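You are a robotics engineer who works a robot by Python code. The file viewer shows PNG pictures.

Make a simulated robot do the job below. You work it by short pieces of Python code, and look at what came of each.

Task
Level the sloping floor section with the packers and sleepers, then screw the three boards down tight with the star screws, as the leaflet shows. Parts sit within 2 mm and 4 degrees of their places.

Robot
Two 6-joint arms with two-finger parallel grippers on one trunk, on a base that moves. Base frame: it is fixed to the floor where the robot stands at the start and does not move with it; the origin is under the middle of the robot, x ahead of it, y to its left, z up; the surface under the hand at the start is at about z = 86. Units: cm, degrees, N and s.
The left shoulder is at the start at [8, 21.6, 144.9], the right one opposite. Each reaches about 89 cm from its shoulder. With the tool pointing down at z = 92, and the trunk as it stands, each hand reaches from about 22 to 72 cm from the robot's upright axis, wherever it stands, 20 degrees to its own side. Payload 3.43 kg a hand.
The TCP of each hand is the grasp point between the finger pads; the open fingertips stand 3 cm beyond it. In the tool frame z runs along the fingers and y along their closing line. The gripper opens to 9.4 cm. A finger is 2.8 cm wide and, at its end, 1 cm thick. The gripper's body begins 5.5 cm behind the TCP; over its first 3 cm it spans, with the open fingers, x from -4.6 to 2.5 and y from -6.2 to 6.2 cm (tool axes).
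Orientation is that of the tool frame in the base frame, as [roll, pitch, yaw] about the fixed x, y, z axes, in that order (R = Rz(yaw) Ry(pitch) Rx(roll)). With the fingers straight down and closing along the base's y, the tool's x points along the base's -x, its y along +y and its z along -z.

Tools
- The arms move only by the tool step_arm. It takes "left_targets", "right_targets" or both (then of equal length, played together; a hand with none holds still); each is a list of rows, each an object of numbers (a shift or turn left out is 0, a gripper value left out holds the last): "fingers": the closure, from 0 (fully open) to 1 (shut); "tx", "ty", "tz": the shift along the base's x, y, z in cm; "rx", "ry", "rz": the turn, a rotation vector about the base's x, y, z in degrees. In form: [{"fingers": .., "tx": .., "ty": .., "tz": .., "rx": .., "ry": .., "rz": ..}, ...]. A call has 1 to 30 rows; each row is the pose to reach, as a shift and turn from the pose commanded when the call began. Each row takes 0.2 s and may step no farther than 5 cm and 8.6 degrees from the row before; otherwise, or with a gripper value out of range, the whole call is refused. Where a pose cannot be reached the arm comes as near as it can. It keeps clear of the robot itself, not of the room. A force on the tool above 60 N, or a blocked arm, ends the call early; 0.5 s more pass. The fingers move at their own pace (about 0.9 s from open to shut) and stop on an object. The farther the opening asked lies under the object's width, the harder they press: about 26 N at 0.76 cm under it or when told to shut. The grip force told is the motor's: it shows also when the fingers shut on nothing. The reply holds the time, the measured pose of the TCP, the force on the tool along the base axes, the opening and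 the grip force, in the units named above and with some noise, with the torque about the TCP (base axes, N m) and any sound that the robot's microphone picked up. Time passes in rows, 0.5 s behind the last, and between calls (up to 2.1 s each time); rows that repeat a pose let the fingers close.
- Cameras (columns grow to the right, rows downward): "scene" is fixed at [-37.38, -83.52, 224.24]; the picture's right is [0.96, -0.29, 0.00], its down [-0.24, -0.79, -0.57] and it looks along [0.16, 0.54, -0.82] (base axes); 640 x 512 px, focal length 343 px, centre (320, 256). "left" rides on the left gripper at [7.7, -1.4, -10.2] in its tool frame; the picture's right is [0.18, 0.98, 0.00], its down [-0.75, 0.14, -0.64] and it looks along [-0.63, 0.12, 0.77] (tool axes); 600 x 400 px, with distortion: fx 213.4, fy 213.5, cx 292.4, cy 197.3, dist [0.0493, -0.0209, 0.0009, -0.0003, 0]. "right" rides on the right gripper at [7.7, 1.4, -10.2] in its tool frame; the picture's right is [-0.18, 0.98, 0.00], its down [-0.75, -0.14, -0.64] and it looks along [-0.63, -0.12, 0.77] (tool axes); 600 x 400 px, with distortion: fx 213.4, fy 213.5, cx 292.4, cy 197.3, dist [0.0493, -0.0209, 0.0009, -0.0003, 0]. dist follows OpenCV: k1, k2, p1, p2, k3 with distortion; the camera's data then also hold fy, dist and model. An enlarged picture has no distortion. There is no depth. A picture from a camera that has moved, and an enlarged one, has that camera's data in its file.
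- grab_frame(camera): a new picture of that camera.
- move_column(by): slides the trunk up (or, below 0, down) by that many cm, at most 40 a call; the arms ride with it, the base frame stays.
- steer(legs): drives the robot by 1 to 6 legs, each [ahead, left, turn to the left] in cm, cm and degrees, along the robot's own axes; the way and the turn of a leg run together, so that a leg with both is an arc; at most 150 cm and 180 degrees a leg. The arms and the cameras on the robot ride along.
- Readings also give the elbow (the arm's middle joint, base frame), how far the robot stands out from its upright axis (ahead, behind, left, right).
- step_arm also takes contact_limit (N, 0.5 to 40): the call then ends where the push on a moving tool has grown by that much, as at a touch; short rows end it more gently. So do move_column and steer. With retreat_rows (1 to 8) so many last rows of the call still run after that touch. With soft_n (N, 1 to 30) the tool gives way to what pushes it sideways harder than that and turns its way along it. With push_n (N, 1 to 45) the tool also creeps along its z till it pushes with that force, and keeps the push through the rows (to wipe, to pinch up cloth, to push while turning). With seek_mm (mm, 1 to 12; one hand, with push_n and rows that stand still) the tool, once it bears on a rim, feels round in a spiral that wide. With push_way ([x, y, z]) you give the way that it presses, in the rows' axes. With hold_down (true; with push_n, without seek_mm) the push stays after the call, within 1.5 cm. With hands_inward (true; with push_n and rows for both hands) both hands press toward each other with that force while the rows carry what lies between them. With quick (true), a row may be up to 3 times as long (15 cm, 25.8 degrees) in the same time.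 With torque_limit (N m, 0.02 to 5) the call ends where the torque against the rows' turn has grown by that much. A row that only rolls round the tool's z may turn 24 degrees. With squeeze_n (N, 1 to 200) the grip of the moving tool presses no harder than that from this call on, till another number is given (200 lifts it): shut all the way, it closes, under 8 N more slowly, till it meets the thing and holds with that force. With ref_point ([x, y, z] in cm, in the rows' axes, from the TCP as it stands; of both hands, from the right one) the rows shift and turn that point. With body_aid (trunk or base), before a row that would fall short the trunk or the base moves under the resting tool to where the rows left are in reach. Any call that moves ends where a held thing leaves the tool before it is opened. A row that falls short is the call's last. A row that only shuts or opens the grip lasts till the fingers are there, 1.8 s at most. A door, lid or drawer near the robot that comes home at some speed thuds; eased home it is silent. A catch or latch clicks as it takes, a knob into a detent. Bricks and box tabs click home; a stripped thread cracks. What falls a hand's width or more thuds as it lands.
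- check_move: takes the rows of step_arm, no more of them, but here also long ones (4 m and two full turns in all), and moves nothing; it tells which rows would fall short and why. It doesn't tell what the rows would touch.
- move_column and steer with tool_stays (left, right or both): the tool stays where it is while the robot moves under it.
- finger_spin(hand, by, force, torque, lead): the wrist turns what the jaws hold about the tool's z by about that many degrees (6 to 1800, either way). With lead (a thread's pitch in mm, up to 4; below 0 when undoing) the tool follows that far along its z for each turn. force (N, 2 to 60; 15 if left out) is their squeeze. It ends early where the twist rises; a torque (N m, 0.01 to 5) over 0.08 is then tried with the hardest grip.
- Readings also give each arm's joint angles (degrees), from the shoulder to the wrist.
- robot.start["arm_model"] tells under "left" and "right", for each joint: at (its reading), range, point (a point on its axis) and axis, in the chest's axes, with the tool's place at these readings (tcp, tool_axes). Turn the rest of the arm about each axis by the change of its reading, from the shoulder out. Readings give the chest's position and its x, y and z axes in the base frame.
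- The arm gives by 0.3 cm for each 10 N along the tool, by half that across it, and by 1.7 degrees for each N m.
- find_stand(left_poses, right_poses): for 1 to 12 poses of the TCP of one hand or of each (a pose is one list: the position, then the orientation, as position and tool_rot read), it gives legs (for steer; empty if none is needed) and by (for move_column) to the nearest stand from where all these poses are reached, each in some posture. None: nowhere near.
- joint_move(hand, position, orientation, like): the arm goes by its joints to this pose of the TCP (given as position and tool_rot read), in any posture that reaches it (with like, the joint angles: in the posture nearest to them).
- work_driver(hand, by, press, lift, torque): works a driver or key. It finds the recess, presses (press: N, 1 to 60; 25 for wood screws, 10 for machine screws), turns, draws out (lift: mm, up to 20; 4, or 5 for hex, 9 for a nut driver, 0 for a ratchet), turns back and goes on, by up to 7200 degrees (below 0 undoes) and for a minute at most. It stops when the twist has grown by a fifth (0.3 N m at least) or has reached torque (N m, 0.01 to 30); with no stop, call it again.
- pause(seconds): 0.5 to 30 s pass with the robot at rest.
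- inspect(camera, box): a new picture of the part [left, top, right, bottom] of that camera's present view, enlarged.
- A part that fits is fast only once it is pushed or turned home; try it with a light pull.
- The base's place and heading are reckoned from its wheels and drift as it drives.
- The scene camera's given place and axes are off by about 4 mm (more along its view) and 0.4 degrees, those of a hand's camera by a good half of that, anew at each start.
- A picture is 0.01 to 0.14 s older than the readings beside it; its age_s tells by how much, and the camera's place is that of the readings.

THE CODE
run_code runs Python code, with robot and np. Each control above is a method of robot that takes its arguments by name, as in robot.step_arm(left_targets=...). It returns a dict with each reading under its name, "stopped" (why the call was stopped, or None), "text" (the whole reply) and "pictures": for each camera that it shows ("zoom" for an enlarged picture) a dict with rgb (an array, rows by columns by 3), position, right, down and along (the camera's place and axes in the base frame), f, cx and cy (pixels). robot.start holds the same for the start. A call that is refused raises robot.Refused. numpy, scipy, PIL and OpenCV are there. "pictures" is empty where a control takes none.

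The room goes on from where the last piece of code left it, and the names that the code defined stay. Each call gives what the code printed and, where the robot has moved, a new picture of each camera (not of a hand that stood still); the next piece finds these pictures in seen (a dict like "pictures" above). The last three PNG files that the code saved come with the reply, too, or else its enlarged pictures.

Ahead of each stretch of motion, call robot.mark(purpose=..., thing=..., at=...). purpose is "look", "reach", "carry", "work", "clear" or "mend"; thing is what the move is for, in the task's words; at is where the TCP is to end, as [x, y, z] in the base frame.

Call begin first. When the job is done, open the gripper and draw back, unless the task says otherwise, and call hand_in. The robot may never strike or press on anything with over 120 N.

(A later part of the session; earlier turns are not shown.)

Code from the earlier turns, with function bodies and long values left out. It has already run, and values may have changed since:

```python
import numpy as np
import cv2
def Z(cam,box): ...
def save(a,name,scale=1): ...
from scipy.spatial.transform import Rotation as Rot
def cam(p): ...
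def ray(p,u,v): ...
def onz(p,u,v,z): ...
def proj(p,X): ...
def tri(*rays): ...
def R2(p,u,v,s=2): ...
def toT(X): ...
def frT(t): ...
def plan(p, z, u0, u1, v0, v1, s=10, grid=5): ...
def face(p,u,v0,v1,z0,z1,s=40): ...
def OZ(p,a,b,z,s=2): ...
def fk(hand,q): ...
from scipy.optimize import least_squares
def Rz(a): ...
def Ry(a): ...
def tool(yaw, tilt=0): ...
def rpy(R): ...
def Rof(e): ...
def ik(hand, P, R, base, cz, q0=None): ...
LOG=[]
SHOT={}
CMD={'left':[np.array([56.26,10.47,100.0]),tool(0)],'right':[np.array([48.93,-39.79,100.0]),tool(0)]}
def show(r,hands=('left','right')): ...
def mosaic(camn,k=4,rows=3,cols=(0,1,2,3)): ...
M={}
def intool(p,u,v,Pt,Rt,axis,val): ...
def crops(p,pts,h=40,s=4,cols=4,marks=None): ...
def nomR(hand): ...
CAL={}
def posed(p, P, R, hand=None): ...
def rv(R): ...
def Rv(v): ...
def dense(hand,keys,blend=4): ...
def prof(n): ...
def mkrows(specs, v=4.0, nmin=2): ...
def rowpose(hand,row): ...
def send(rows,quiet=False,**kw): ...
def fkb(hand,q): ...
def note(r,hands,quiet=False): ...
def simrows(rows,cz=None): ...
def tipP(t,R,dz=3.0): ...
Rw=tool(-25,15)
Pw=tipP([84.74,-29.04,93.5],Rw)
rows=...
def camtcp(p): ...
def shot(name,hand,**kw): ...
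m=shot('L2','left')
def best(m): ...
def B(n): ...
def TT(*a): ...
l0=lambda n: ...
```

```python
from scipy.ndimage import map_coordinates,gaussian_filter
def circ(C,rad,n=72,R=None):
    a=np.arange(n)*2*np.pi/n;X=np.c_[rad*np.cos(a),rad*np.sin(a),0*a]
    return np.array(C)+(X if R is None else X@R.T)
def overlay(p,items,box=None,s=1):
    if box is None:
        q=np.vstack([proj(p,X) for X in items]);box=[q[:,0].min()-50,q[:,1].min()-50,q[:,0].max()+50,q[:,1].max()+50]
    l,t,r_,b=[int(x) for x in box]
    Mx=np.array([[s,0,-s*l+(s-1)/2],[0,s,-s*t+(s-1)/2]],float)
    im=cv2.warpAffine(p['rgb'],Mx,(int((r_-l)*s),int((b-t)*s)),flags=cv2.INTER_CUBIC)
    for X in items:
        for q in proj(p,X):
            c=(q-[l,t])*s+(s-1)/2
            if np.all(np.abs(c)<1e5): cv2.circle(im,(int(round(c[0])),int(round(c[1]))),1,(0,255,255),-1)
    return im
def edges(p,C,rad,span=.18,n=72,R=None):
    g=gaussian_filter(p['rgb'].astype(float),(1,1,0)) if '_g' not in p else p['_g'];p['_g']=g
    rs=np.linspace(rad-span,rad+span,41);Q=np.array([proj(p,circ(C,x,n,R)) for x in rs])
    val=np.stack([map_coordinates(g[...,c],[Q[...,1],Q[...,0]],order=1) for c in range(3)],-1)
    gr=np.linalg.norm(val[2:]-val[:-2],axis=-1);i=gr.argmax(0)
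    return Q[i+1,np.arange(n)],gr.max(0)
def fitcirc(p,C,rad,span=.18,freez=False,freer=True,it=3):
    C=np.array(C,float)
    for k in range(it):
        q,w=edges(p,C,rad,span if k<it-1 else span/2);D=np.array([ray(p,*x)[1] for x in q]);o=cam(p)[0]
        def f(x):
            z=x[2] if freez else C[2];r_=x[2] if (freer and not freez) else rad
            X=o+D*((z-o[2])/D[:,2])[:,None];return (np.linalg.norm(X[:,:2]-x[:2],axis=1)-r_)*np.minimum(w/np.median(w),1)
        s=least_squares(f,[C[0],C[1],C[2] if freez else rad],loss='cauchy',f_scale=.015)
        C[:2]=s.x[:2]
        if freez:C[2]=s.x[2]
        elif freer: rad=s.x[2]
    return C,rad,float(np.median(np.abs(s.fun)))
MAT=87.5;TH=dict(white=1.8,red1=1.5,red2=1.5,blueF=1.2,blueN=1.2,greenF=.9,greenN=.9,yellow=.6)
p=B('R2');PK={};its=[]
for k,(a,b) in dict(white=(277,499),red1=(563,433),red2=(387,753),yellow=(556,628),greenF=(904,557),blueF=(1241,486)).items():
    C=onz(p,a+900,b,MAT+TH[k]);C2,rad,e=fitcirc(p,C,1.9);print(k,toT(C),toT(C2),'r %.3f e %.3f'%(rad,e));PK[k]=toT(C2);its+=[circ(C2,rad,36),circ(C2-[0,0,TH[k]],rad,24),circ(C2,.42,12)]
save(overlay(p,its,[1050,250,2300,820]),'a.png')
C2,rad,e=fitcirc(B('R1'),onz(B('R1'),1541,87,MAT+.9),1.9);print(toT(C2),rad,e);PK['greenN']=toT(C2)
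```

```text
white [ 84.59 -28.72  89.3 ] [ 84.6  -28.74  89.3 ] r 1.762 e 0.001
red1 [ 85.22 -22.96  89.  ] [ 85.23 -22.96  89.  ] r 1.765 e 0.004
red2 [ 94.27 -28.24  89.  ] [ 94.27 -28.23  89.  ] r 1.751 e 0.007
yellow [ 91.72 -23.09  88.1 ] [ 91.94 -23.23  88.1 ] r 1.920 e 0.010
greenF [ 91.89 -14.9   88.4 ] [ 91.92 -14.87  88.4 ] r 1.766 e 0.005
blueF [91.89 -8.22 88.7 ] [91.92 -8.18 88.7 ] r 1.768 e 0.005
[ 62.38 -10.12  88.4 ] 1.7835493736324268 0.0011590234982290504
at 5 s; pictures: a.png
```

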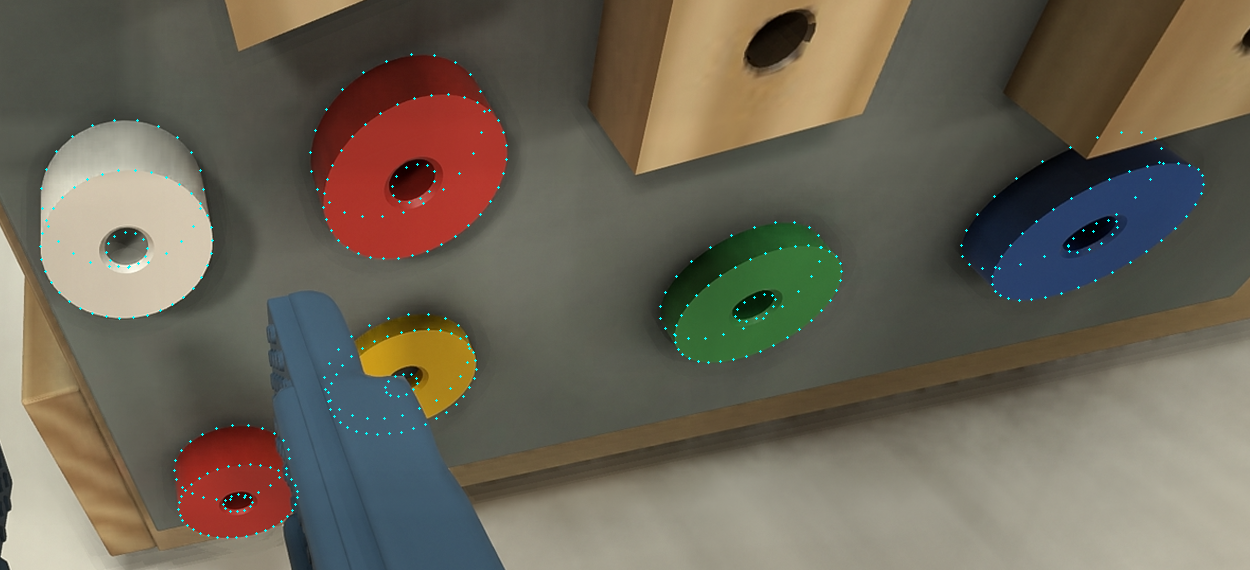

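```python
def sync(name):
    m=M[name];h=m['cam'];P,R=best(m);CMD[h]=[P,R]
def addgrip(rows,hand,w,n=1):
    k=hand+'_targets'
    for i in range(n): rows[k].append(dict(rows[k][-1],fingers=float(np.clip(1-w/9.4,0,1))))
    for o in rows:
        while len(rows[o])<len(rows[k]): rows[o].append(dict(rows[o][-1]))
    return rows
def go(hand,keys,w=None,wat=0,v=4.0,blend=4,then=None,nmin=2,sim=False,quiet=False,**kw):
    rows=mkrows({hand:dict(keys=keys,w=w,wat=wat,blend=blend)},v=v,nmin=nmin)
    if then is not None: addgrip(rows,hand,then)
    if sim:
        simrows(rows);print(robot.check_move(**rows)['text']);return rows
    return send(rows,quiet=quiet,**kw)
sync('R2')
Pg=tipP([84.72,-28.74,88.1],Rw)
robot.mark(purpose='reach',thing='white packer',at=Pg.tolist())
r=go('right',[(Pg,Rw)],v=1.8,then=2.4)
```

```text
right cmdT [ 83.95 -28.65  91.  ] meas-cmd [ 0.01 -0.11 -0.18] [0.13 0.05 0.03] fk-cmd [ 0.1  -0.08  0.02] [ 0.1  -0.05  0.05] 
   F [-0.3, 0.0, 0.1] M [-0.03, -0.03, -0.01] w 3.41 gf 25.6 q [35.5, 35.0, 0.0, 49.9, 3.0, -70.2, -11.2]
t 7.4 stopped None chest [13.4, 2.45, 144.84] []
at 7 s; pictures: scene, right
```

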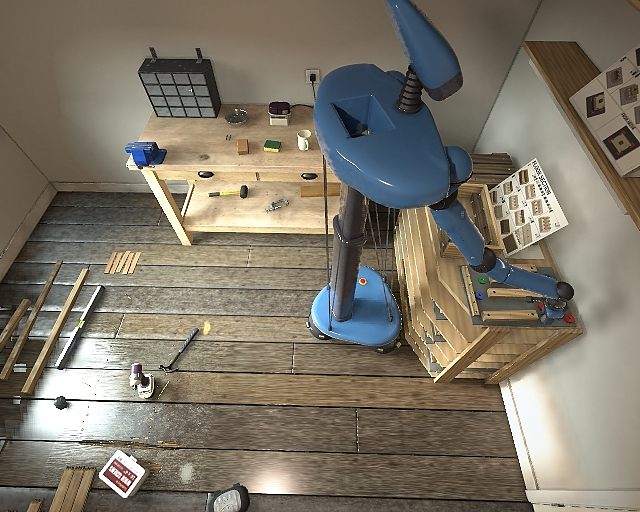

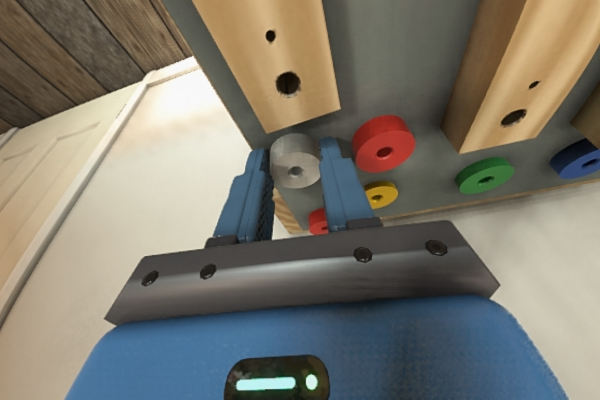

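```python
m=shot('R3','right');p=B('R3');its=[]
for k in ('white','red1','greenF','blueF'):
    C=frT(PK[k]);C2,rad,e=fitcirc(p,C,1.77,span=.3);C3,_,e3=fitcirc(p,C2,1.8,freez=True);print(k,toT(C2),'r %.3f e %.3f'%(rad,e),toT(C3),'mat',C3[2]-TH[k]);its+=[circ(C3,1.8,36),circ(C3-[0,0,TH[k]],1.8,24)]
    C4,_,_=fitcirc(B('R2'),C,1.8,freez=True);print('   R2',toT(C4),'mat',C4[2]-TH[k])
    print('   tri',TT(('R3',*proj(p,C3)[0]),('R2',*proj(B('R2'),C4)[0])))
save(overlay(p,its,[900,200,2400,950]),'a.png')
```

```text
R3 pic-cmd [ 0.07 -0.01 -0.08] [ 0.14 -0.02  0.01]
white [ 84.5  -28.67  89.3 ] r 1.739 e 0.006 [ 84.86 -28.75  88.97] mat 87.1696392697027
   R2 [ 84.83 -28.79  88.98] mat 87.18153139284294
   tri (array([ 84.82, -28.77,  89.  ]), array([0.02, 0.02]))
red1 [ 85.13 -23.06  89.  ] r 1.743 e 0.001 [ 85.49 -22.95  88.68] mat 87.17867309349097
   R2 [ 85.45 -22.89  88.69] mat 87.1935125788182
   tri (array([ 85.46, -22.92,  88.69]), array([0.03, 0.03]))
greenF [ 91.77 -15.05  88.4 ] r 1.748 e 0.004 [ 92.29 -14.71  88.09] mat 87.19044849317616
   R2 [ 92.26 -14.65  88.1 ] mat 87.1984138243291
   tri (array([ 92.31, -14.66,  88.07]), array([0.03, 0.03]))
blueF [91.77 -8.43 88.7 ] r 1.748 e 0.001 [92.27 -7.92 88.41] mat 87.2130922576222
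   R2 [92.25 -7.85 88.42] mat 87.21589618863987
   tri (array([92.34, -7.8 , 88.36]), array([0.04, 0.04]))
at 7 s; pictures: a.png
```

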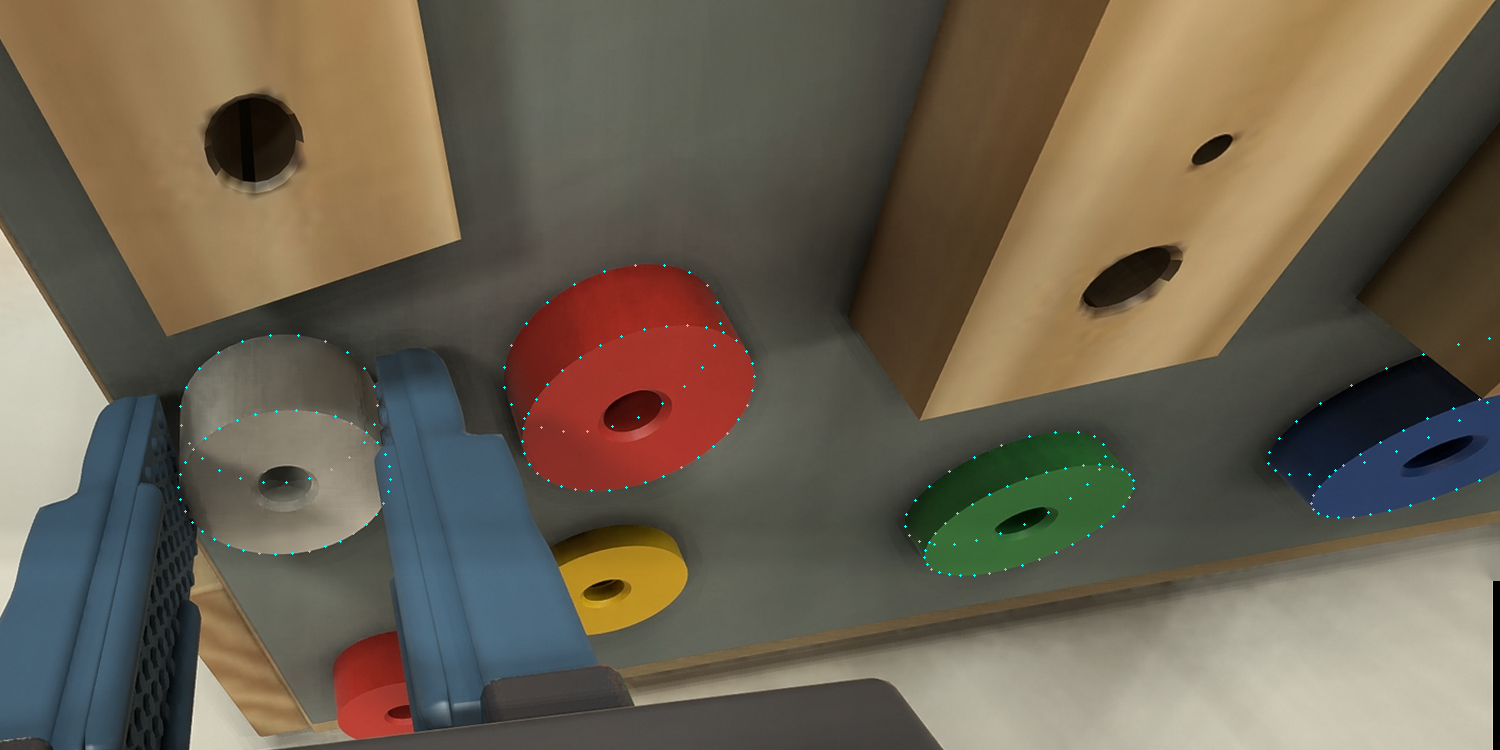

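```python
MAT=87.19
for k in ('red1','greenF','blueF','red2'):
    C,_,e=fitcirc(B('R2'),onz(B('R2'),*proj(B('R2'),frT(PK[k]))[0],MAT+TH[k]),1.8,freer=False);PK[k]=toT(C)
C,_,e=fitcirc(B('R3'),onz(B('R3'),1504,591,MAT+.6),1.8,freer=False);PK['yellow']=toT(C)
C,_,e=fitcirc(B('R1'),onz(B('R1'),1541,87,MAT+.9),1.8,freer=False);PK['greenN']=toT(C)
print(PK)
def inhand(name,X):
    P,R=best(M[name]);return R.T@(X-P)
Cw,_,_=fitcirc(B('R3'),frT([84.86,-28.75,88.97]),1.8,freez=True)
HB=inhand('R3',Cw-[0,0,1.8]);print('bottom centre in tool',HB)
def heldP(t,R,H): return frT(t)-R@H
sync('R3')
FY=-21.7;Rp=tool(FY,15)
keys=[(CMD['right'][0]+[0,0,7],Rw),(heldP([70,-8,98.3],Rp,HB),Rp),(heldP([68.39,7.35,97.2],Rp,HB),Rp)]
rows=go('right',keys,sim=True,blend=5)
robot.mark(purpose='carry',thing='white packer',at=keys[-1][0].tolist())
r=send(rows)
```

```text
{'white': array([ 84.6 , -28.74,  89.3 ]), 'red1': array([ 85.46, -22.89,  88.69]), 'red2': array([ 94.68, -28.26,  88.69]), 'yellow': array([ 85.43, -23.29,  87.79]), 'greenF': array([ 92.27, -14.64,  88.09]), 'blueF': array([92.28, -7.82, 88.39]), 'greenN': array([ 62.38, -10.01,  88.09])}
bottom centre in tool [0.18 0.03 3.86]
right 15 rows; margin 10.6 err 0.00 minJ4 53 elbow z 109 end q [ -10.   11.    0.  105.   -8. -103.   29.] elbowT [ 35.69  -6.46 110.06]
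every row is in reach
right cmdT [ 67.56   7.37 100.98] meas-cmd [-0.11 -0.14 -0.02] [-0.22 -0.02  0.05] fk-cmd [-0.05 -0.09  0.1 ] [-0.25 -0.08  0.02] 
   F [0.1, 1.1, -0.4] M [0.0, -0.03, 0.03] w 3.41 gf 25.8 q [-10.1, 11.2, 0.0, 105.2, -8.3, -103.4, 28.9]
t 10.8 stopped None chest [13.4, 2.46, 144.84] []
at 11 s; pictures: scene, right
```

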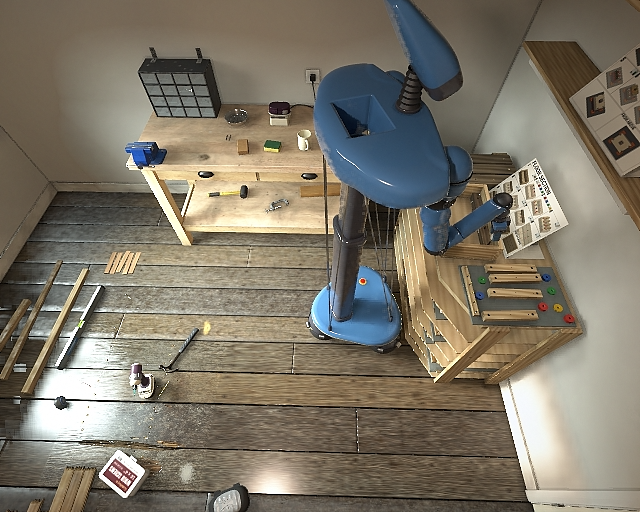

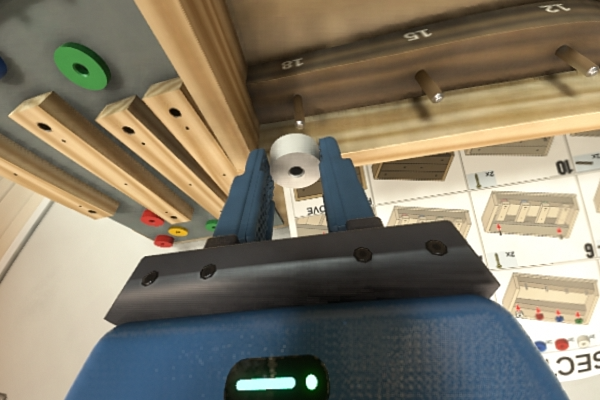

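```python
C,_,e=fitcirc(B('R3'),onz(B('R3'),1504,791,MAT+.6),1.8,freer=False);PK['yellow']=toT(C);print(PK['yellow'])
m=shot('R4','right');save(m['rgb'][:900,900:2400],'a.png')
p=B('R4');q=proj(p,[frT([68.39,7.35,94.3]),frT([69.12,17.3,94.3]),frT([69.8,27.3,94.3])]);print(q)
a=crops(p,list(q)+[(1185,690)])
b=np.hstack([crops(M['L1'],[(212,476),(1859,103),(1155,886)],cols=3),crops(M['L2'],[(404,737)],cols=1)])
c=crops(M['L2'],[(190,705),(36,524),(368,580),(670,633)])
d=np.hstack([crops(SHOT['L0']['a'],[(487,329),(126,123)],cols=2),crops(SHOT['L0']['b'],[(137,285),(137,285)],cols=2)])
save(np.vstack([a,b,c,d]),'b.png')
```

```text
[ 92.19 -23.09  87.79]
R4 pic-cmd [-0.12 -0.02  0.1 ] [-0.24  0.06 -0.15]
[[1177.55  513.19]
 [1696.55  423.23]
 [2299.78  316.08]]
at 11 s; pictures: a.png, b.png
```

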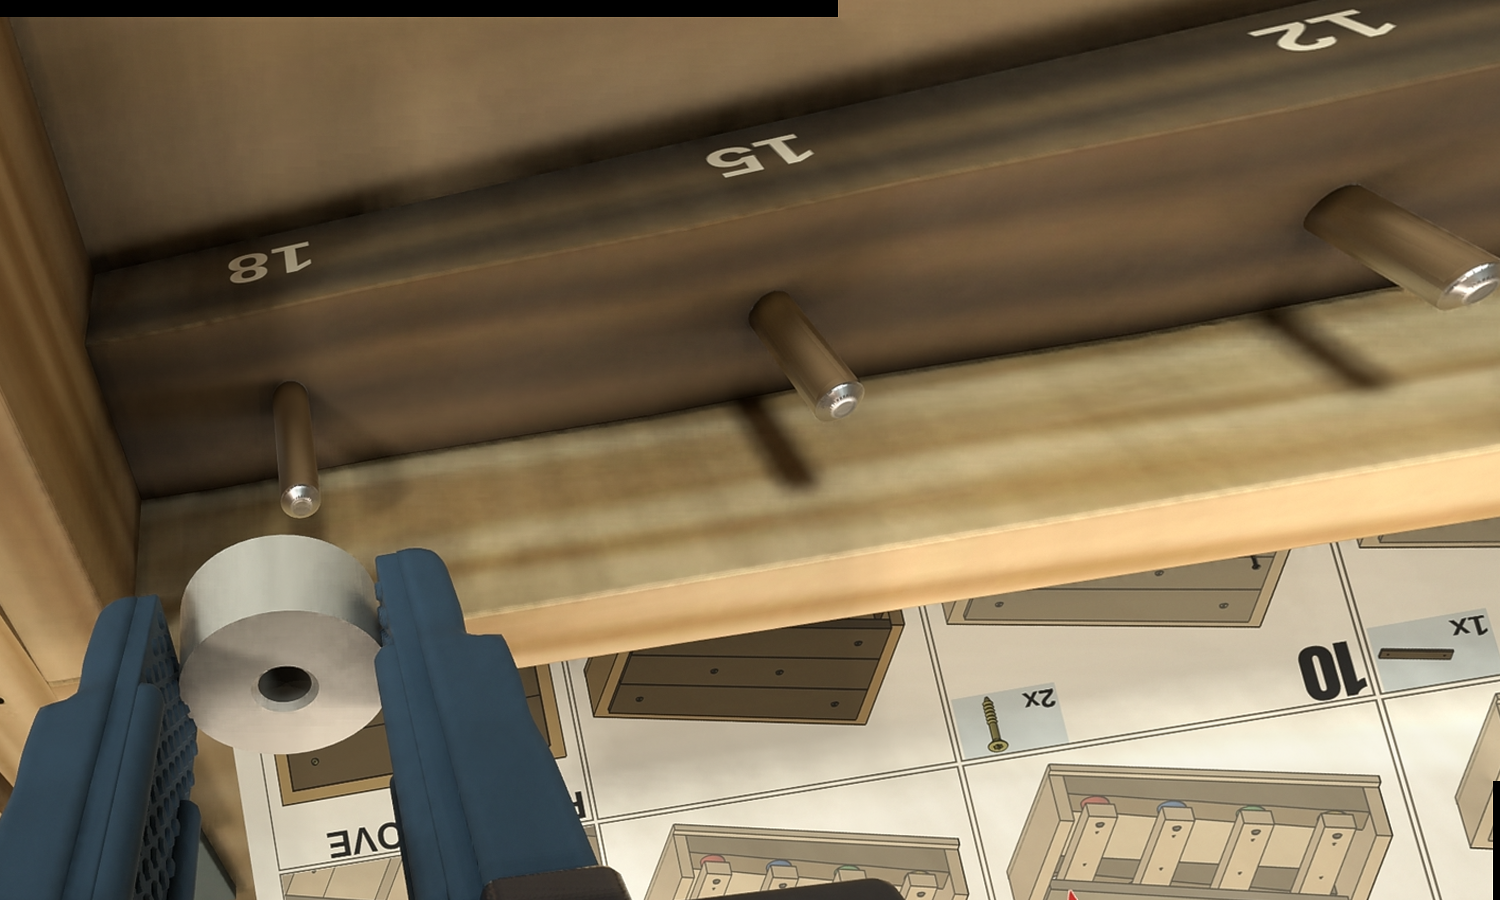

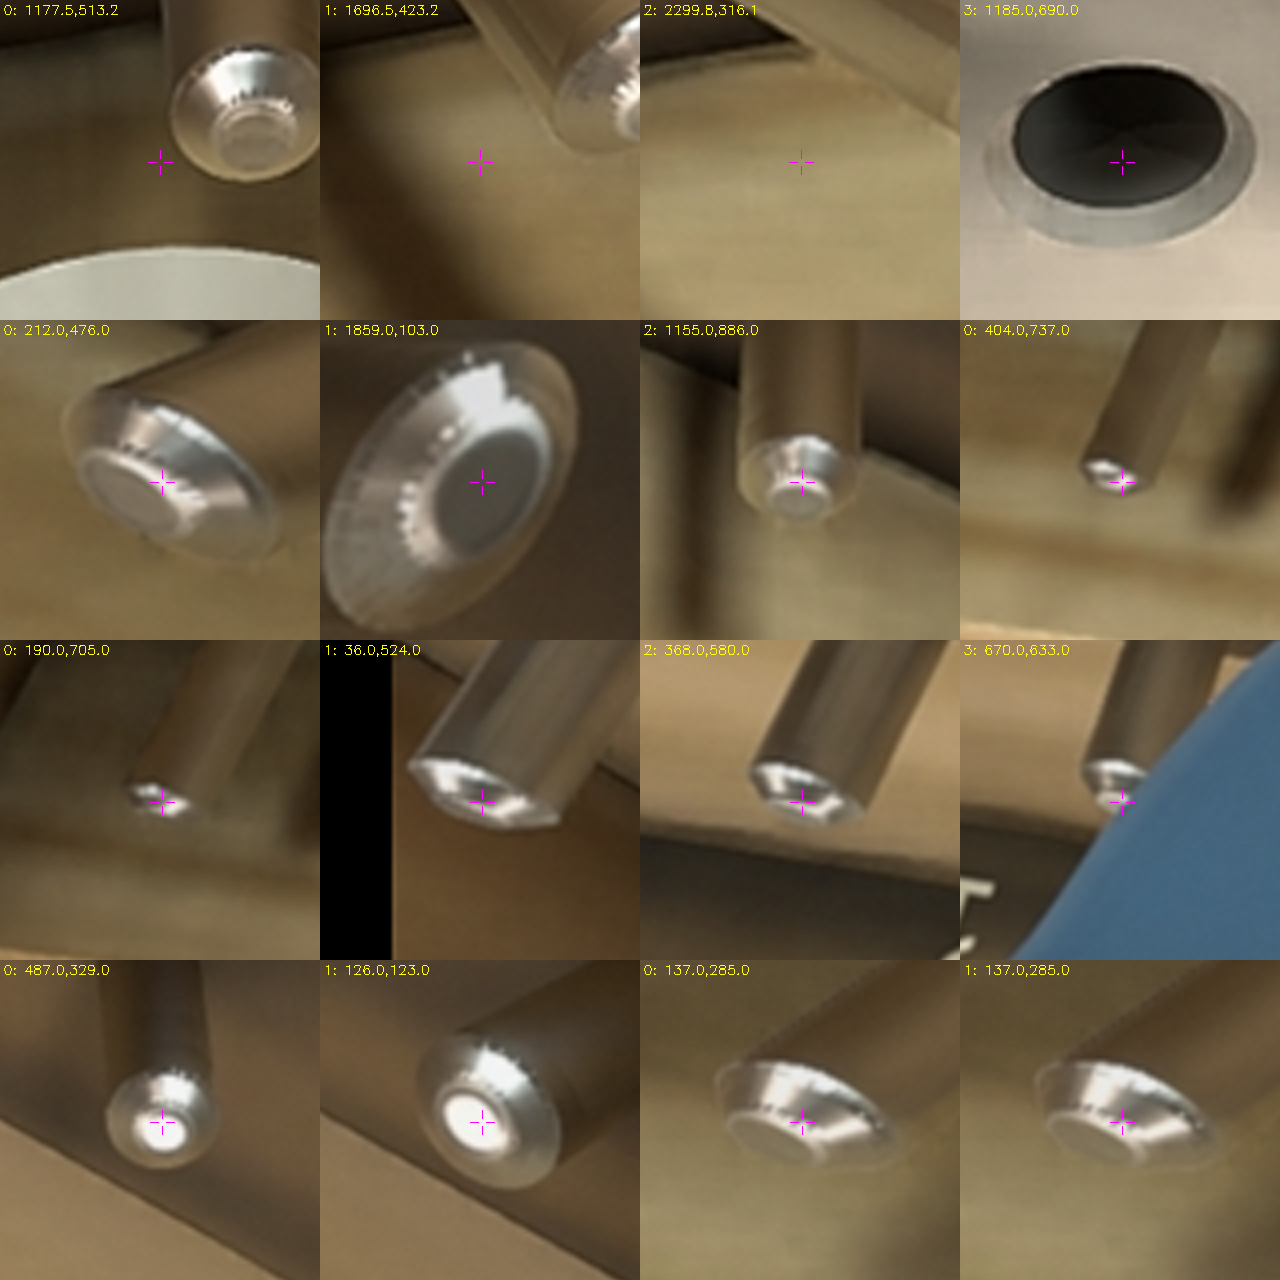

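```python
PIN={'f18':(1,-15),'f15':(1,-5),'f12':(1,5),'f9':(1,15),'n15':(-1,-15),'n12':(-1,-5),'n9':(-1,5),'n6':(-1,15)}
for n in ('a','b'):
    M['L0'+n]=dict(SHOT['L0'][n],cam='left',pose=(np.array([56.26,10.47,100.0]),tool(0)),loose=True)
OBS=[('R4','f18',1200.8,508.0),('R4','f15',1742,408.5),('R4','f12',2378,291),
('L1','f15',204,479.3),('L1','n6',1861,105),('L1','f9',1154.3,891.3),
('L2','f15',400.5,737.5),('L2','f18',187.5,707),('L2','n12',32,525.5),('L2','n9',366,582.5),('L2','n6',667.8,633.5),
('L0a','n9',486.3,331),('L0a','n12',124.5,123),('L0b','f18',129.5,290)]
FR=np.array([59.5,23.2,-3.7,18.8,10,94.5])
def fpt(a,b,z,F=None):
    F=FR if F is None else F;c,s=np.cos(np.radians(F[2])),np.sin(np.radians(F[2]))
    return np.array([F[0]+a*c-b*s,F[1]+a*s+b*c,z])
def pinT(k,F=None):
    F=FR if F is None else F;return fpt(PIN[k][0]*F[3]/2,PIN[k][1]*F[4]/10,F[5],F)
ADJ={}
def bundle(obs,verbose=True):
    names=sorted({o[0] for o in obs});grp=sorted({n[:2] if n.startswith('L0') else n for n in names})
    PS={n:(M[n]['pose'] if 'pose' in M[n] else best(M[n])) for n in names}
    def pic(x,n):
        h=M[n]['cam'];i=18+6*grp.index(n[:2] if n.startswith('L0') else n);j=6 if h=='right' else 12
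        P=PS[n][0]+x[i:i+3];R=Rv(x[i+3:i+6])@PS[n][1];o=CAL[h][0]+x[j:j+3];A=Rv(x[j+3:j+6])@CAL[h][1]@R.T
        return dict(M[n],position=P+R@o,right=A[0],down=A[1],along=A[2]),P,R
    def f(x):
        pc={n:pic(x,n)[0] for n in names};res=[]
        for n,k,u,v in obs: res+=list((proj(pc[n],frT(pinT(k,x[:6])))[0]-[u,v])/1.2)
        res+=[(x[4]-10)/.1]
        for j in (6,12): res+=list(x[j:j+3]/.08)+list(x[j+3:j+6]/.2)
        for g in grp:
            i=18+6*grp.index(g);res+=list(x[i:i+3]/([.4,.4,.05] if g=='L0' else .05))+list(x[i+3:i+6]/([.07,.07,.4] if g=='L0' else .06))
        return np.array(res)
    s=least_squares(f,np.r_[FR,np.zeros(12+6*len(grp))]);x=s.x
    sd=np.sqrt(np.diag(np.linalg.inv(s.jac.T@s.jac)))
    if verbose:
        print('frame',x[:6],'sd',sd[:6],'cost',2*s.cost,'\nmount R',x[6:12],'L',x[12:18],'\nres',s.fun[:2*len(obs)].round(1))
        for g in grp: print(g,x[18+6*grp.index(g):24+6*grp.index(g)])
    for n in names: ADJ[n]=pic(x,n)
    return x
x=bundle(OBS);FR=x[:6]
for k in PIN: print(k,pinT(k))
for z in (94.4,94.6,94.8,95):
    a,b,c=[toT(onz(B('R4'),o[2],o[3],z)) for o in OBS[:3]];print(z,a,np.linalg.norm(a-b),np.linalg.norm(c-b))
```

```text
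frame [59.69 23.35 -3.39 18.87 10.01 94.67] sd [0.07 0.07 0.11 0.05 0.03 0.07] cost 11.362167413456838 
mount R [-0.04 -0.03 -0.01  0.09  0.02  0.05] L [-0.05  0.05  0.05  0.16 -0.17  0.05] 
res [ 0.   0.3 -0.1 -0.1  0.  -0.   0.4 -0.1  0.2  0.2 -0.7 -0.7 -0.5  0.7  0.4  0.1 -0.1  0.2 -0.6 -0.1  0.6  0.3  0.4  0.4 -0.5  0.   0.2 -0.3]
L0 [-0.05  0.04 -0.    0.03  0.02 -0.01]
L1 [-0.01  0.02 -0.06  0.02  0.02 -0.02]
L2 [ 0.   -0.01  0.05 -0.06 -0.02  0.  ]
R4 [ 0.01 -0.02  0.01 -0.   -0.    0.  ]
f18 [68.22  7.79 94.67]
f15 [68.82 17.79 94.67]
f12 [69.41 27.79 94.67]
f9 [70.   37.78 94.67]
n15 [49.38  8.91 94.67]
n12 [49.98 18.91 94.67]
n9 [50.57 28.9  94.67]
n6 [51.16 38.9  94.67]
94.4 [68.32  7.84 94.4 ] 10.184676758835144 10.195306115194029
94.6 [68.17  7.86 94.6 ] 10.043373263974996 10.053855147297957
94.8 [68.03  7.88 94.8 ] 9.902069769114846 9.912404179401882
95 [67.88  7.9  95.  ] 9.760766274254705 9.770953211505791
at 11 s; pictures: none, as the robot has not moved
```

```python
def toF(t,F=None):
    F=FR if F is None else F;c,s=np.cos(np.radians(F[2])),np.sin(np.radians(F[2]));du,dv=t[0]-F[0],t[1]-F[1]
    return np.array([du*c+dv*s,-du*s+dv*c,t[2]])
p,P4,R4_=ADJ['R4']
for z in (90.3,90.5,90.7): print(z,toF(toT(onz(p,988,345,z))),toF(toT(onz(p,1041,499,z))),'pin base',toF(toT(onz(p,1190,395,z))))
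for z in (96,96.2,96.4): print(z,'far wall top edge',toF(toT(onz(p,1400,612,z))),toF(toT(onz(p,2300,452,z))),'outer',toF(toT(onz(p,1500,658,z))),'side inner top',toF(toT(onz(p,900,375,z))),toF(toT(onz(p,1000,612,z))))
pl=ADJ['L1'][0]
for z in (96,96.2,96.4): print(z,'left wall top',toF(toT(onz(pl,1100+1159,161,z))),toF(toT(onz(pl,1100+1215,246,z))),toF(toT(onz(pl,1100+500,733,z))))
for z in (91.8,92,92.2): print(z,toF(toT(onz(pl,1100+916,142,z))),toF(toT(onz(pl,1100+697,356,z))))
for nm,(a,b) in dict(tipin=(377,557),tipout=(437,552),step1=(466,633),step2=(502,635),s3=(545,730),s4=(597,866)).items():
    print(nm,[intool(p,a+900,b,P4,R4_,0,x) for x in (1.4,1.2)])
for nm,(a,b) in dict(tipin=(158,595),tipout=(108,601),step1=(80,690),step2=(38,708),s3=(12,790)).items():
    print(nm,[intool(p,a+900,b,P4,R4_,0,x) for x in (1.4,1.2)])
C,_,e=fitcirc(p,P4+R4_@HB+[0,0,1.8],1.8,freez=True);print(toT(C),e,R4_.T@(C-[0,0,1.8]-P4),HB)
```

```text
90.3 [  7.61 -19.09  90.3 ] [ 11.57 -19.17  90.3 ] pin base [  9.63 -15.01  90.3 ]
90.5 [  7.51 -19.04  90.5 ] [ 11.44 -19.11  90.5 ] pin base [  9.52 -15.01  90.5 ]
90.7 [  7.42 -18.99  90.7 ] [ 11.3  -19.06  90.7 ] pin base [  9.4 -15.   90.7]
96 far wall top edge [ 11.83 -11.33  96.  ] [11.53  4.55 96.  ] outer [13.74 -9.09 96.  ] side inner top [  5.05 -19.09  96.  ] [ 10.   -19.27  96.  ]
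96.2 far wall top edge [ 11.63 -11.37  96.2 ] [11.33  4.26 96.2 ] outer [13.51 -9.17 96.2 ] side inner top [  4.96 -19.01  96.2 ] [  9.83 -19.19  96.2 ]
96.4 far wall top edge [ 11.42 -11.42  96.4 ] [11.13  3.97 96.4 ] outer [13.28 -9.25 96.4 ] side inner top [  4.86 -18.94  96.4 ] [  9.65 -19.11  96.4 ]
96 left wall top [-11.49  19.29  96.  ] [-11.52  21.12  96.  ] [-0.56 19.51 96.  ]
96.2 left wall top [-11.4   19.11  96.2 ] [-11.42  20.92  96.2 ] [-0.62 19.32 96.2 ]
96.4 left wall top [-11.3   18.93  96.4 ] [-11.32  20.71  96.4 ] [-0.68 19.14 96.4 ]
91.8 [-11.48  19.28  91.8 ] [-7.52 19.25 91.8 ]
92 [-11.4   19.15  92.  ] [-7.49 19.11 92.  ]
92.2 [-11.33  19.01  92.2 ] [-7.45 18.98 92.2 ]
tipin [array([1.4 , 1.82, 2.84]), array([1.2 , 1.84, 3.25])]
tipout [array([1.4 , 2.76, 2.65]), array([1.2 , 2.81, 3.06])]
step1 [array([1.4 , 2.77, 0.09]), array([1.2 , 2.82, 0.42])]
step2 [array([ 1.4 ,  3.21, -0.1 ]), array([1.2 , 3.27, 0.22])]
s3 [array([ 1.4 ,  3.25, -2.26]), array([ 1.2 ,  3.31, -2.01])]
s4 [array([ 1.4 ,  3.2 , -4.42]), array([ 1.2 ,  3.27, -4.24])]
tipin [array([ 1.4 , -1.84,  2.83]), array([ 1.2 , -1.93,  3.25])]
tipout [array([ 1.4 , -2.72,  2.93]), array([ 1.2 , -2.85,  3.35])]
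step1 [array([ 1.4 , -2.73,  0.23]), array([ 1.2 , -2.86,  0.56])]
step2 [array([ 1.4 , -3.3 , -0.08]), array([ 1.2 , -3.45,  0.25])]
s3 [array([ 1.4 , -3.25, -1.9 ]), array([ 1.2 , -3.39, -1.64])]
[68.38  7.19 99.14] 0.002827041929341134 [0.14 0.   3.81] [0.18 0.03 3.86]
at 11 s; pictures: none, as the robot has not moved
```

```python
for h,j in (('right',6),('left',12)): pass
HB=R4_.T@(C-[0,0,1.8]-P4)
CMD['right']=[P4.copy(),R4_.copy()]
t=pinT('f18')
keys=[(heldP([t[0],t[1],96.8],Rp,HB),Rp),(heldP([t[0],t[1],90.3],Rp,HB),Rp)]
robot.mark(purpose='carry',thing='white packer',at=(keys[-1][0]+[0,0,.35]).tolist())
r=go('right',keys,v=.5,blend=.4,contact_limit=5)
print('packer bottom',toT(CMD['right'][0]+CMD['right'][1]@HB))
```

```text
CMD reset right
right cmdT [67.3   7.87 94.44] meas-cmd [0. 0. 0.] [0. 0. 0.] fk-cmd [ 0.17 -0.02  0.1 ] [ 0.01  0.03 -0.03] 
   F [-1.7, 0.2, 0.8] M [0.01, 0.03, -0.03] w 3.38 gf 25.0 q [-10.9, 9.1, 0.0, 95.9, -8.2, -92.3, 31.3]
t 14.6 stopped stopped in row 17 (right hand): the force on the tool changed by as much as was asked; the commanded pose now lies on the row's line, as far along as the tool got chest [13.4, 2.61, 144.79] ["stopped in row 17 (right hand): the force on the tool changed by as much as was asked; the commanded pose now lies on the row's line, as far along as the tool got"]
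packer bottom [68.16  7.81 90.73]
at 15 s; pictures: scene, right
```

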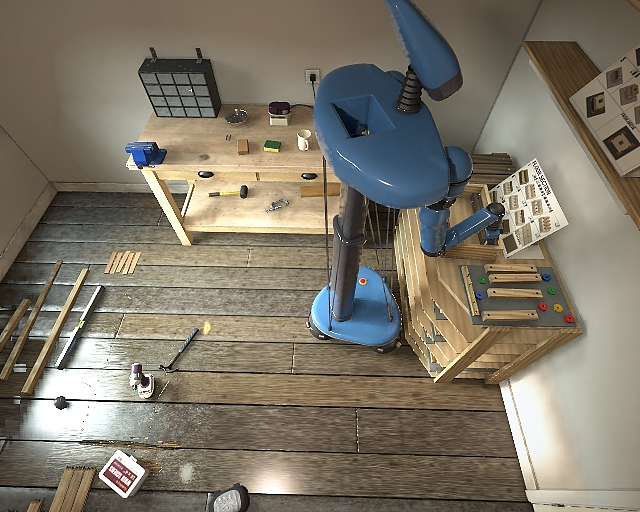

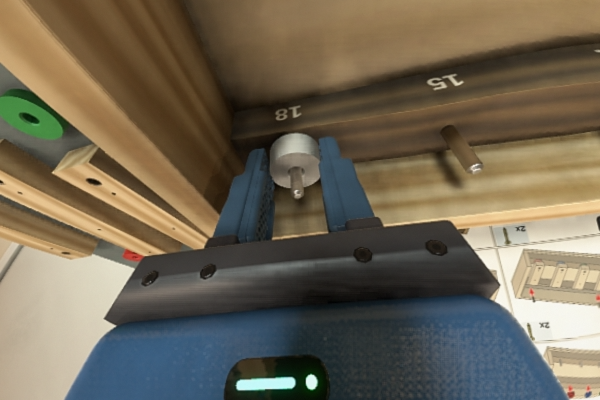

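```python
m=shot('R5','right',cols=(1,2,3))
def dense(hand,keys,blend=4):
    P0_,R0_=CMD[hand]
    K=[np.zeros(6)]+[np.r_[np.array(k[0])-P0_,rv(k[1]@R0_.T)] for k in keys];S=[k[2] if len(k)>2 else 1 for k in keys]
    w=np.array([1,1,1,.58,.58,.58]);pts=[K[0]];sp=[];T=np.linspace(0,1,30)[1:]
    for i in range(1,len(K)-1):
        a,b,c=K[i-1],K[i],K[i+1];la=np.linalg.norm((b-a)*w);lc=np.linalg.norm((c-b)*w)
        bl=blend[i-1] if isinstance(blend,(list,tuple)) else blend
        s=b+(a-b)*min(bl/max(la,1e-6),.5);e=b+(c-b)*min(bl/max(lc,1e-6),.5)
        pts+=[pts[-1]+(s-pts[-1])*t for t in T];sp+=[S[i-1]]*len(T)
        pts+=[(1-t)**2*s+2*t*(1-t)*b+t*t*e for t in T];sp+=[S[i-1]+(S[i]-S[i-1])*t for t in T]
    pts+=[pts[-1]+(K[-1]-pts[-1])*t for t in T];sp+=[S[-1]]*len(T)
    pts=np.array(pts);d=np.diff(pts,axis=0)
    L=np.r_[0,np.cumsum(np.maximum(np.linalg.norm(d[:,:3],axis=1),.58*np.linalg.norm(d[:,3:],axis=1))/np.array(sp)+1e-9)]
    return pts,L
def preopen(rows,hand,w):
    for o in rows: rows[o].insert(0,dict(fingers=float(1-w/9.4)) if o.startswith(hand) else {'tx':0})
    return rows
sync('R5')
def up(hand,z): 
    P=CMD[hand][0].copy();P[2]=z;return P
Rg=tool(-19,15);t=PK['red1']+[-.05,-.08,0]
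Pg=tipP([t[0],t[1],MAT+.62],Rg)
keys=[(up('right',101.6),CMD['right'][1],.6),(tipP([70,-8,98.6],Rp),Rp),(Pg+[0,0,7],Rg),(Pg,Rg,.45)]
rows=mkrows({'right':dict(keys=keys,blend=[1.8,5,3])});addgrip(rows,'right',2.4);preopen(rows,'right',4.3)
simrows(rows)
robot.mark(purpose='reach',thing='red packer',at=Pg.tolist())
r=send(rows)
```

```text
R5 pic-cmd [-0.05  0.1   0.08] [-0.03 -0.06 -0.06]
right 20 rows; margin 10.6 err 0.00 minJ4 53 elbow z 109 end q [ 30.  33.   0.  53.   3. -71. -12.] elbowT [ 48.62 -16.3  116.55]
right cmdT [ 84.63 -22.96  90.71] meas-cmd [-0.03 -0.02 -0.05] [ 0.25  0.13 -0.05] fk-cmd [0.08 0.08 0.09] [ 0.19  0.12 -0.01] 
   F [0.5, -0.4, 0.8] M [0.01, -0.01, 0.0] w 3.4 gf 26.1 q [30.0, 33.3, 0.0, 52.5, 3.1, -71.3, -11.6]
t 19.9 stopped None chest [13.33, 2.38, 144.98] []
at 20 s; pictures: scene, right, 128_zoom.png, 129_zoom.png, 130_zoom.png
```

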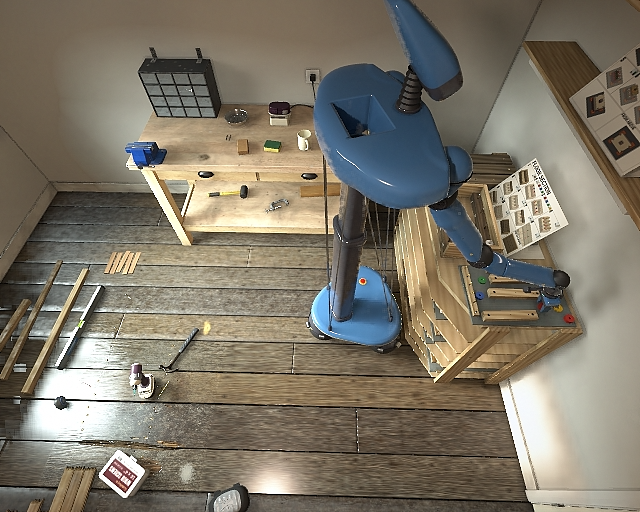

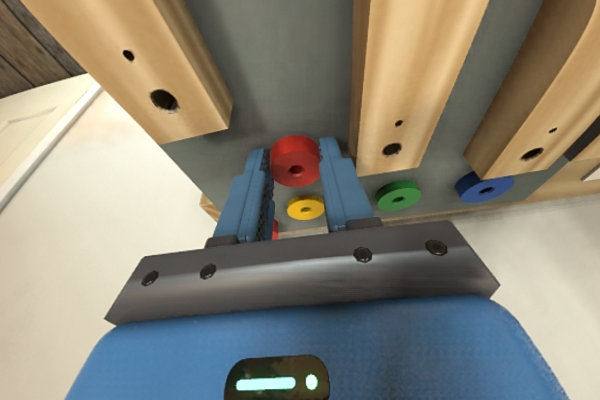

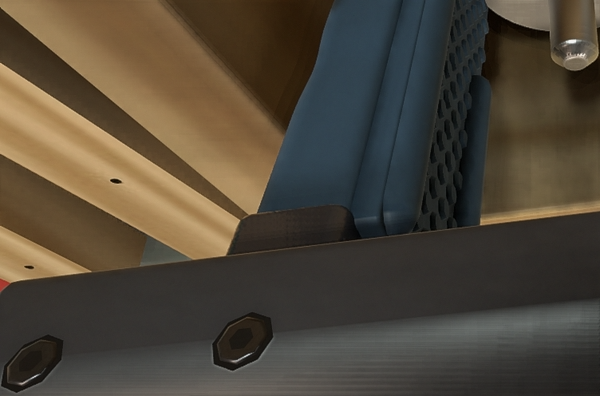

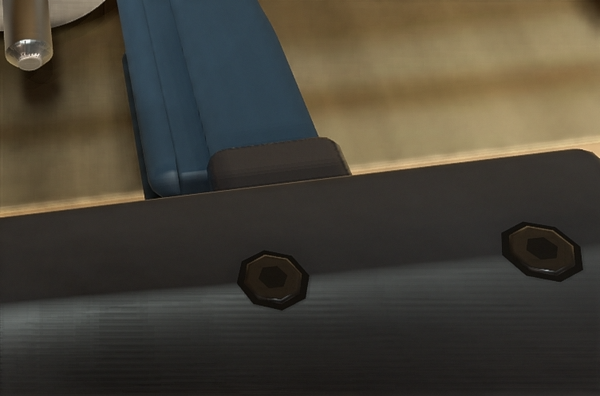

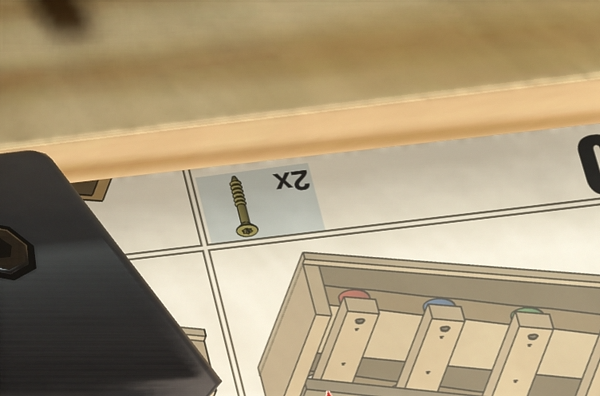

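```python
NS=[5]
def snap(hand='right',**kw):
    NS[0]+=1;n=hand[0].upper()+str(NS[0]);shot(n,hand,**kw);sync(n);return n
def heldpk(n,th,H0=None):
    P,R=best(M[n]);p=B(n)
    if H0 is None: C=P+3*R[:,2];C[2]=MAT+th
    else: C=P+R@H0+[0,0,th]
    C,_,e=fitcirc(p,C,1.8,span=.3,freer=False);C,_,e=fitcirc(p,C,1.8,span=.1,freez=True)
    H=R.T@(C-[0,0,th]-P);print('held top',toT(C),'e %.3f'%e,'H',H)
    return H,[circ(C,1.8,36),circ(C-[0,0,th],1.8,24)]
n=snap(cols=(1,2,3));HB,its=heldpk(n,1.5);save(overlay(B(n),its),'a.png')
for k in ('greenF','blueF','yellow'):
    C,_,e=fitcirc(B(n),frT(PK[k]),1.8,freer=False);print(k,toT(C),PK[k])
t=pinT('f15')
keys=[(CMD['right'][0]+[0,0,7],Rg,.7),(heldP([69,-7,98.3],Rp,HB),Rp),(heldP([t[0]-.5,t[1]-3,98.0],Rp,HB),Rp),(heldP([t[0],t[1],97.0],Rp,HB),Rp)]
robot.mark(purpose='carry',thing='red packer',at=keys[-1][0].tolist())
r=go('right',keys,blend=[3.5,5,2])
```

```text
R6 pic-cmd [-0.04  0.02  0.1 ] [ 0.24  0.13 -0.14]
held top [ 85.5  -22.89  88.63] e 0.006 H [0.09 0.03 3.74]
greenF [ 92.22 -14.76  88.09] [ 92.27 -14.64  88.09]
blueF [92.23 -7.96 88.39] [92.28 -7.82 88.39]
yellow [ 92.13 -23.11  87.79] [ 92.19 -23.09  87.79]
right cmdT [ 67.94  17.82 100.64] meas-cmd [ 0.12 -0.03 -0.08] [-0.  0. -0.] fk-cmd [ 0.14 -0.02 -0.06] [-0.01 -0.03 -0.03] 
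   F [0.9, 0.3, -0.2] M [-0.02, -0.02, 0.0] w 3.4 gf 26.1 q [-21.1, 20.5, 0.0, 90.9, -10.3, -100.1, 40.0]
t 23.8 stopped None chest [13.32, 2.39, 144.98] []
at 24 s; pictures: scene, right, a.png
```

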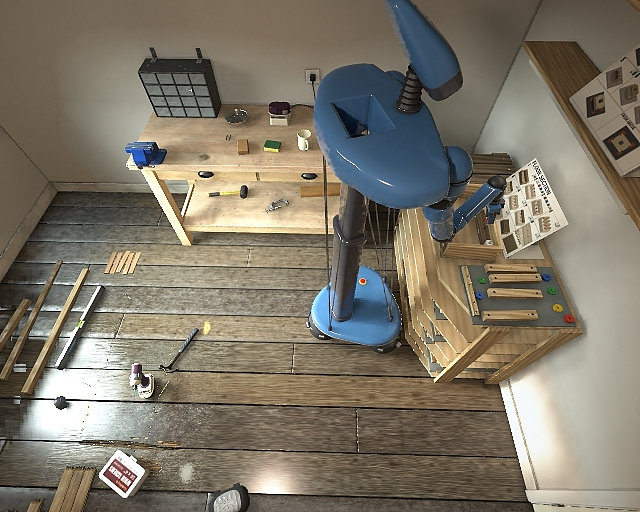

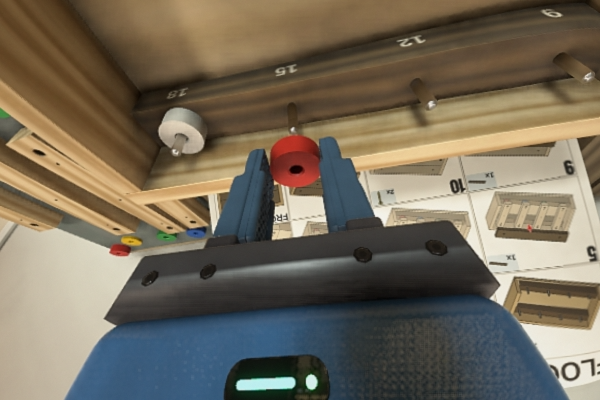

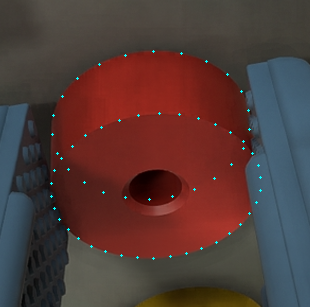

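```python
def pincheck(n,ks,h=30,s=4):
    p=B(n);q=proj(p,[frT(pinT(k)) for k in ks]);mk=np.vstack([proj(p,circ(frT(pinT(k))-[0,0,.2],.4,24)) for k in ks])
    return crops(p,list(q),h=h,s=s,cols=len(ks),marks=mk)
n=snap();HB,its=heldpk(n,1.5,HB)
save(pincheck(n,['f18','f15','f12','f9'],h=36),'a.png')
C,_,e=fitcirc(B(n),frT(pinT('f18')*[1,1,0]+[0,0,92.55]),1.8,freez=True);print('white top',toT(C),e)
```

```text
R7 pic-cmd [ 0.11 -0.12 -0.14] [-0.11  0.07 -0.15]
held top [68.92 17.79 98.45] e 0.005 H [0.12 0.04 3.7 ]
white top [68.22  7.89 92.57] 0.0035434413396571605
at 24 s; pictures: a.png
```

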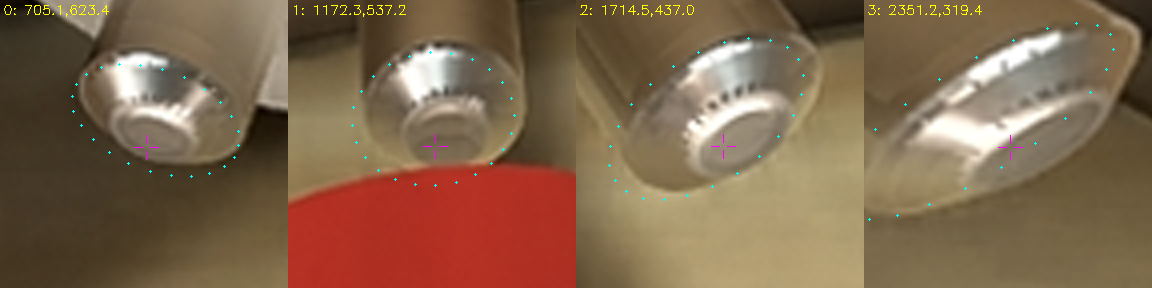

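```python
OBS+=[(n,'f18',706.8,621.2),(n,'f15',1174.7,535.3),(n,'f12',1718,435.5),(n,'f9',2357,318.3)]
x=bundle(OBS,False);FR=x[:6];print(FR,x[6:12])
for h,j in (('right',6),('left',12)): pass
def pinseen(n,k,u,v): return toT(onz(B(n),u,v,FR[5]))
t=pinseen(n,'f15',1174.7,535.3);print(t,pinT('f15'))
SEAT={'f18':90.75,'f15':91.05,'f12':91.35,'f9':91.65,'n15':91.05,'n12':91.35,'n9':91.65,'n6':91.95}
def seat(t,k,thing):
    keys=[(heldP([t[0],t[1],96.6],Rp,HB),Rp),(heldP([t[0],t[1],SEAT[k]-.4],Rp,HB),Rp)]
    robot.mark(purpose='carry',thing=thing,at=(keys[-1][0]+[0,0,.4]).tolist())
    r=go('right',keys,v=.5,blend=.3,contact_limit=5,quiet=True)
    print('F',r['right_ft_force'],'packer bottom',toT(CMD['right'][0]+CMD['right'][1]@HB),'expected',SEAT[k]);return r
r=seat(t,'f15','red packer')
```

```text
[59.7  23.35 -3.4  18.88 10.01 94.68] [-0.03 -0.03 -0.01  0.08  0.03  0.06]
[68.78 17.85 94.68] [68.82 17.79 94.68]
CMD reset right
t 27.4 stopped stopped in row 16 (right hand): the force on the tool changed by as much as was asked; the commanded pose now lies on the row's line, as far along as the tool got chest [13.34, 2.4, 144.98] ["stopped in row 16 (right hand): the force on the tool changed by as much as was asked; the commanded pose now lies on the row's line, as far along as the tool got"]
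F [-0.1, -0.4, 0.3] packer bottom [68.64 17.78 91.09] expected 91.05
at 27 s; pictures: scene, right
```

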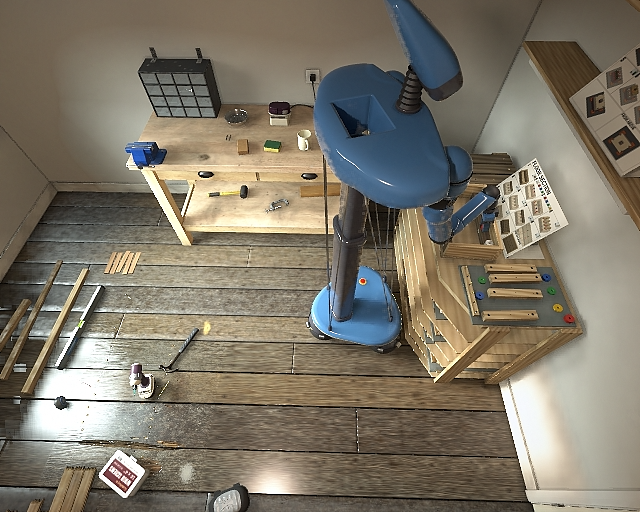

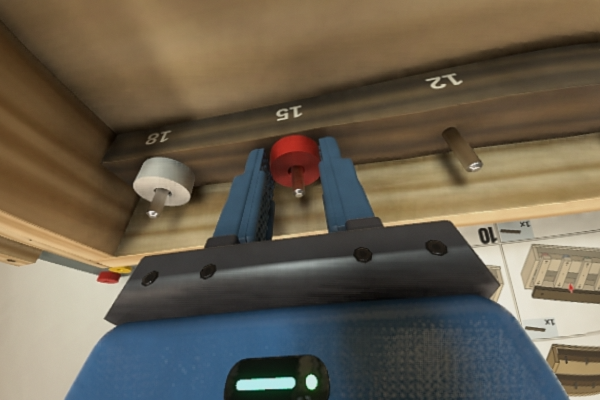

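```python
n=snap(cols=(1,2,3));save(pincheck(n,['f15','f12']),'a.png')
import copy
def simkeys(hand,start,keys,cz,blend=4,v=4):
    old=copy.deepcopy(CMD[hand]);CMD[hand]=list(start[:2]);rows=mkrows({hand:dict(keys=keys,blend=blend)},v=v);simrows(rows,cz);CMD[hand]=old
Rg=tool(-18,15)
for pkn,pin in (('blueF','f12'),('greenF','f9'),('yellow','n6')):
    t=PK[pkn];Pg=tipP([t[0],t[1],MAT+.55],Rg);tp=pinT(pin)
    for tl in (15,25):
        Rm=tool(FY+5,tl)
        keys=[(Pg+[0,0,6],Rg),(heldP([72,-4,98.3],Rm,HB),Rm),(heldP([tp[0]-1,tp[1]-5,98.0],Rp,HB),Rp),(heldP([tp[0],tp[1],97.0],Rp,HB),Rp),(heldP([tp[0],tp[1],91.3],Rp,HB),Rp)]
        print(pkn,tl,end=' ');simkeys('right',(Pg,Rg),keys,135.6,blend=[3,8,3,.1])
```

```text
R8 pic-cmd [-0.06  0.04  0.03] [-0.04 -0.1  -0.14]
blueF 15 right 19 rows; margin -3.7 err 0.00 minJ4 50 elbow z 103 end q [ -29.   34.    0.   76.  -12. -100.   48.] elbowT [ 42.01   5.38 107.47]
blueF 25 right 19 rows; margin 0.3 err 0.00 minJ4 50 elbow z 101 end q [ -29.   34.    0.   76.  -12. -100.   48.] elbowT [ 42.01   5.38 107.47]
greenF 15 right 22 rows; margin -3.4 err 0.00 minJ4 45 elbow z 103 end q [-35.  51.   0.  45. -12. -87.  56.] elbowT [ 44.55  12.66 115.45]
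greenF 25 right 22 rows; margin 2.6 err 0.00 minJ4 45 elbow z 101 end q [-35.  51.   0.  45. -12. -87.  56.] elbowT [ 44.55  12.66 115.45]
yellow 15 right 25 rows; margin -8.1 err 0.00 minJ4 46 elbow z 102 end q [ -52.   33.    0.   77.  -15. -105.   69.] elbowT [ 34.22  10.07 107.37]
yellow 25 right 25 rows; margin -6.3 err 0.00 minJ4 46 elbow z 101 end q [ -52.   33.    0.   77.  -15. -105.   69.] elbowT [ 34.22  10.07 107.37]
at 27 s; pictures: a.png
```

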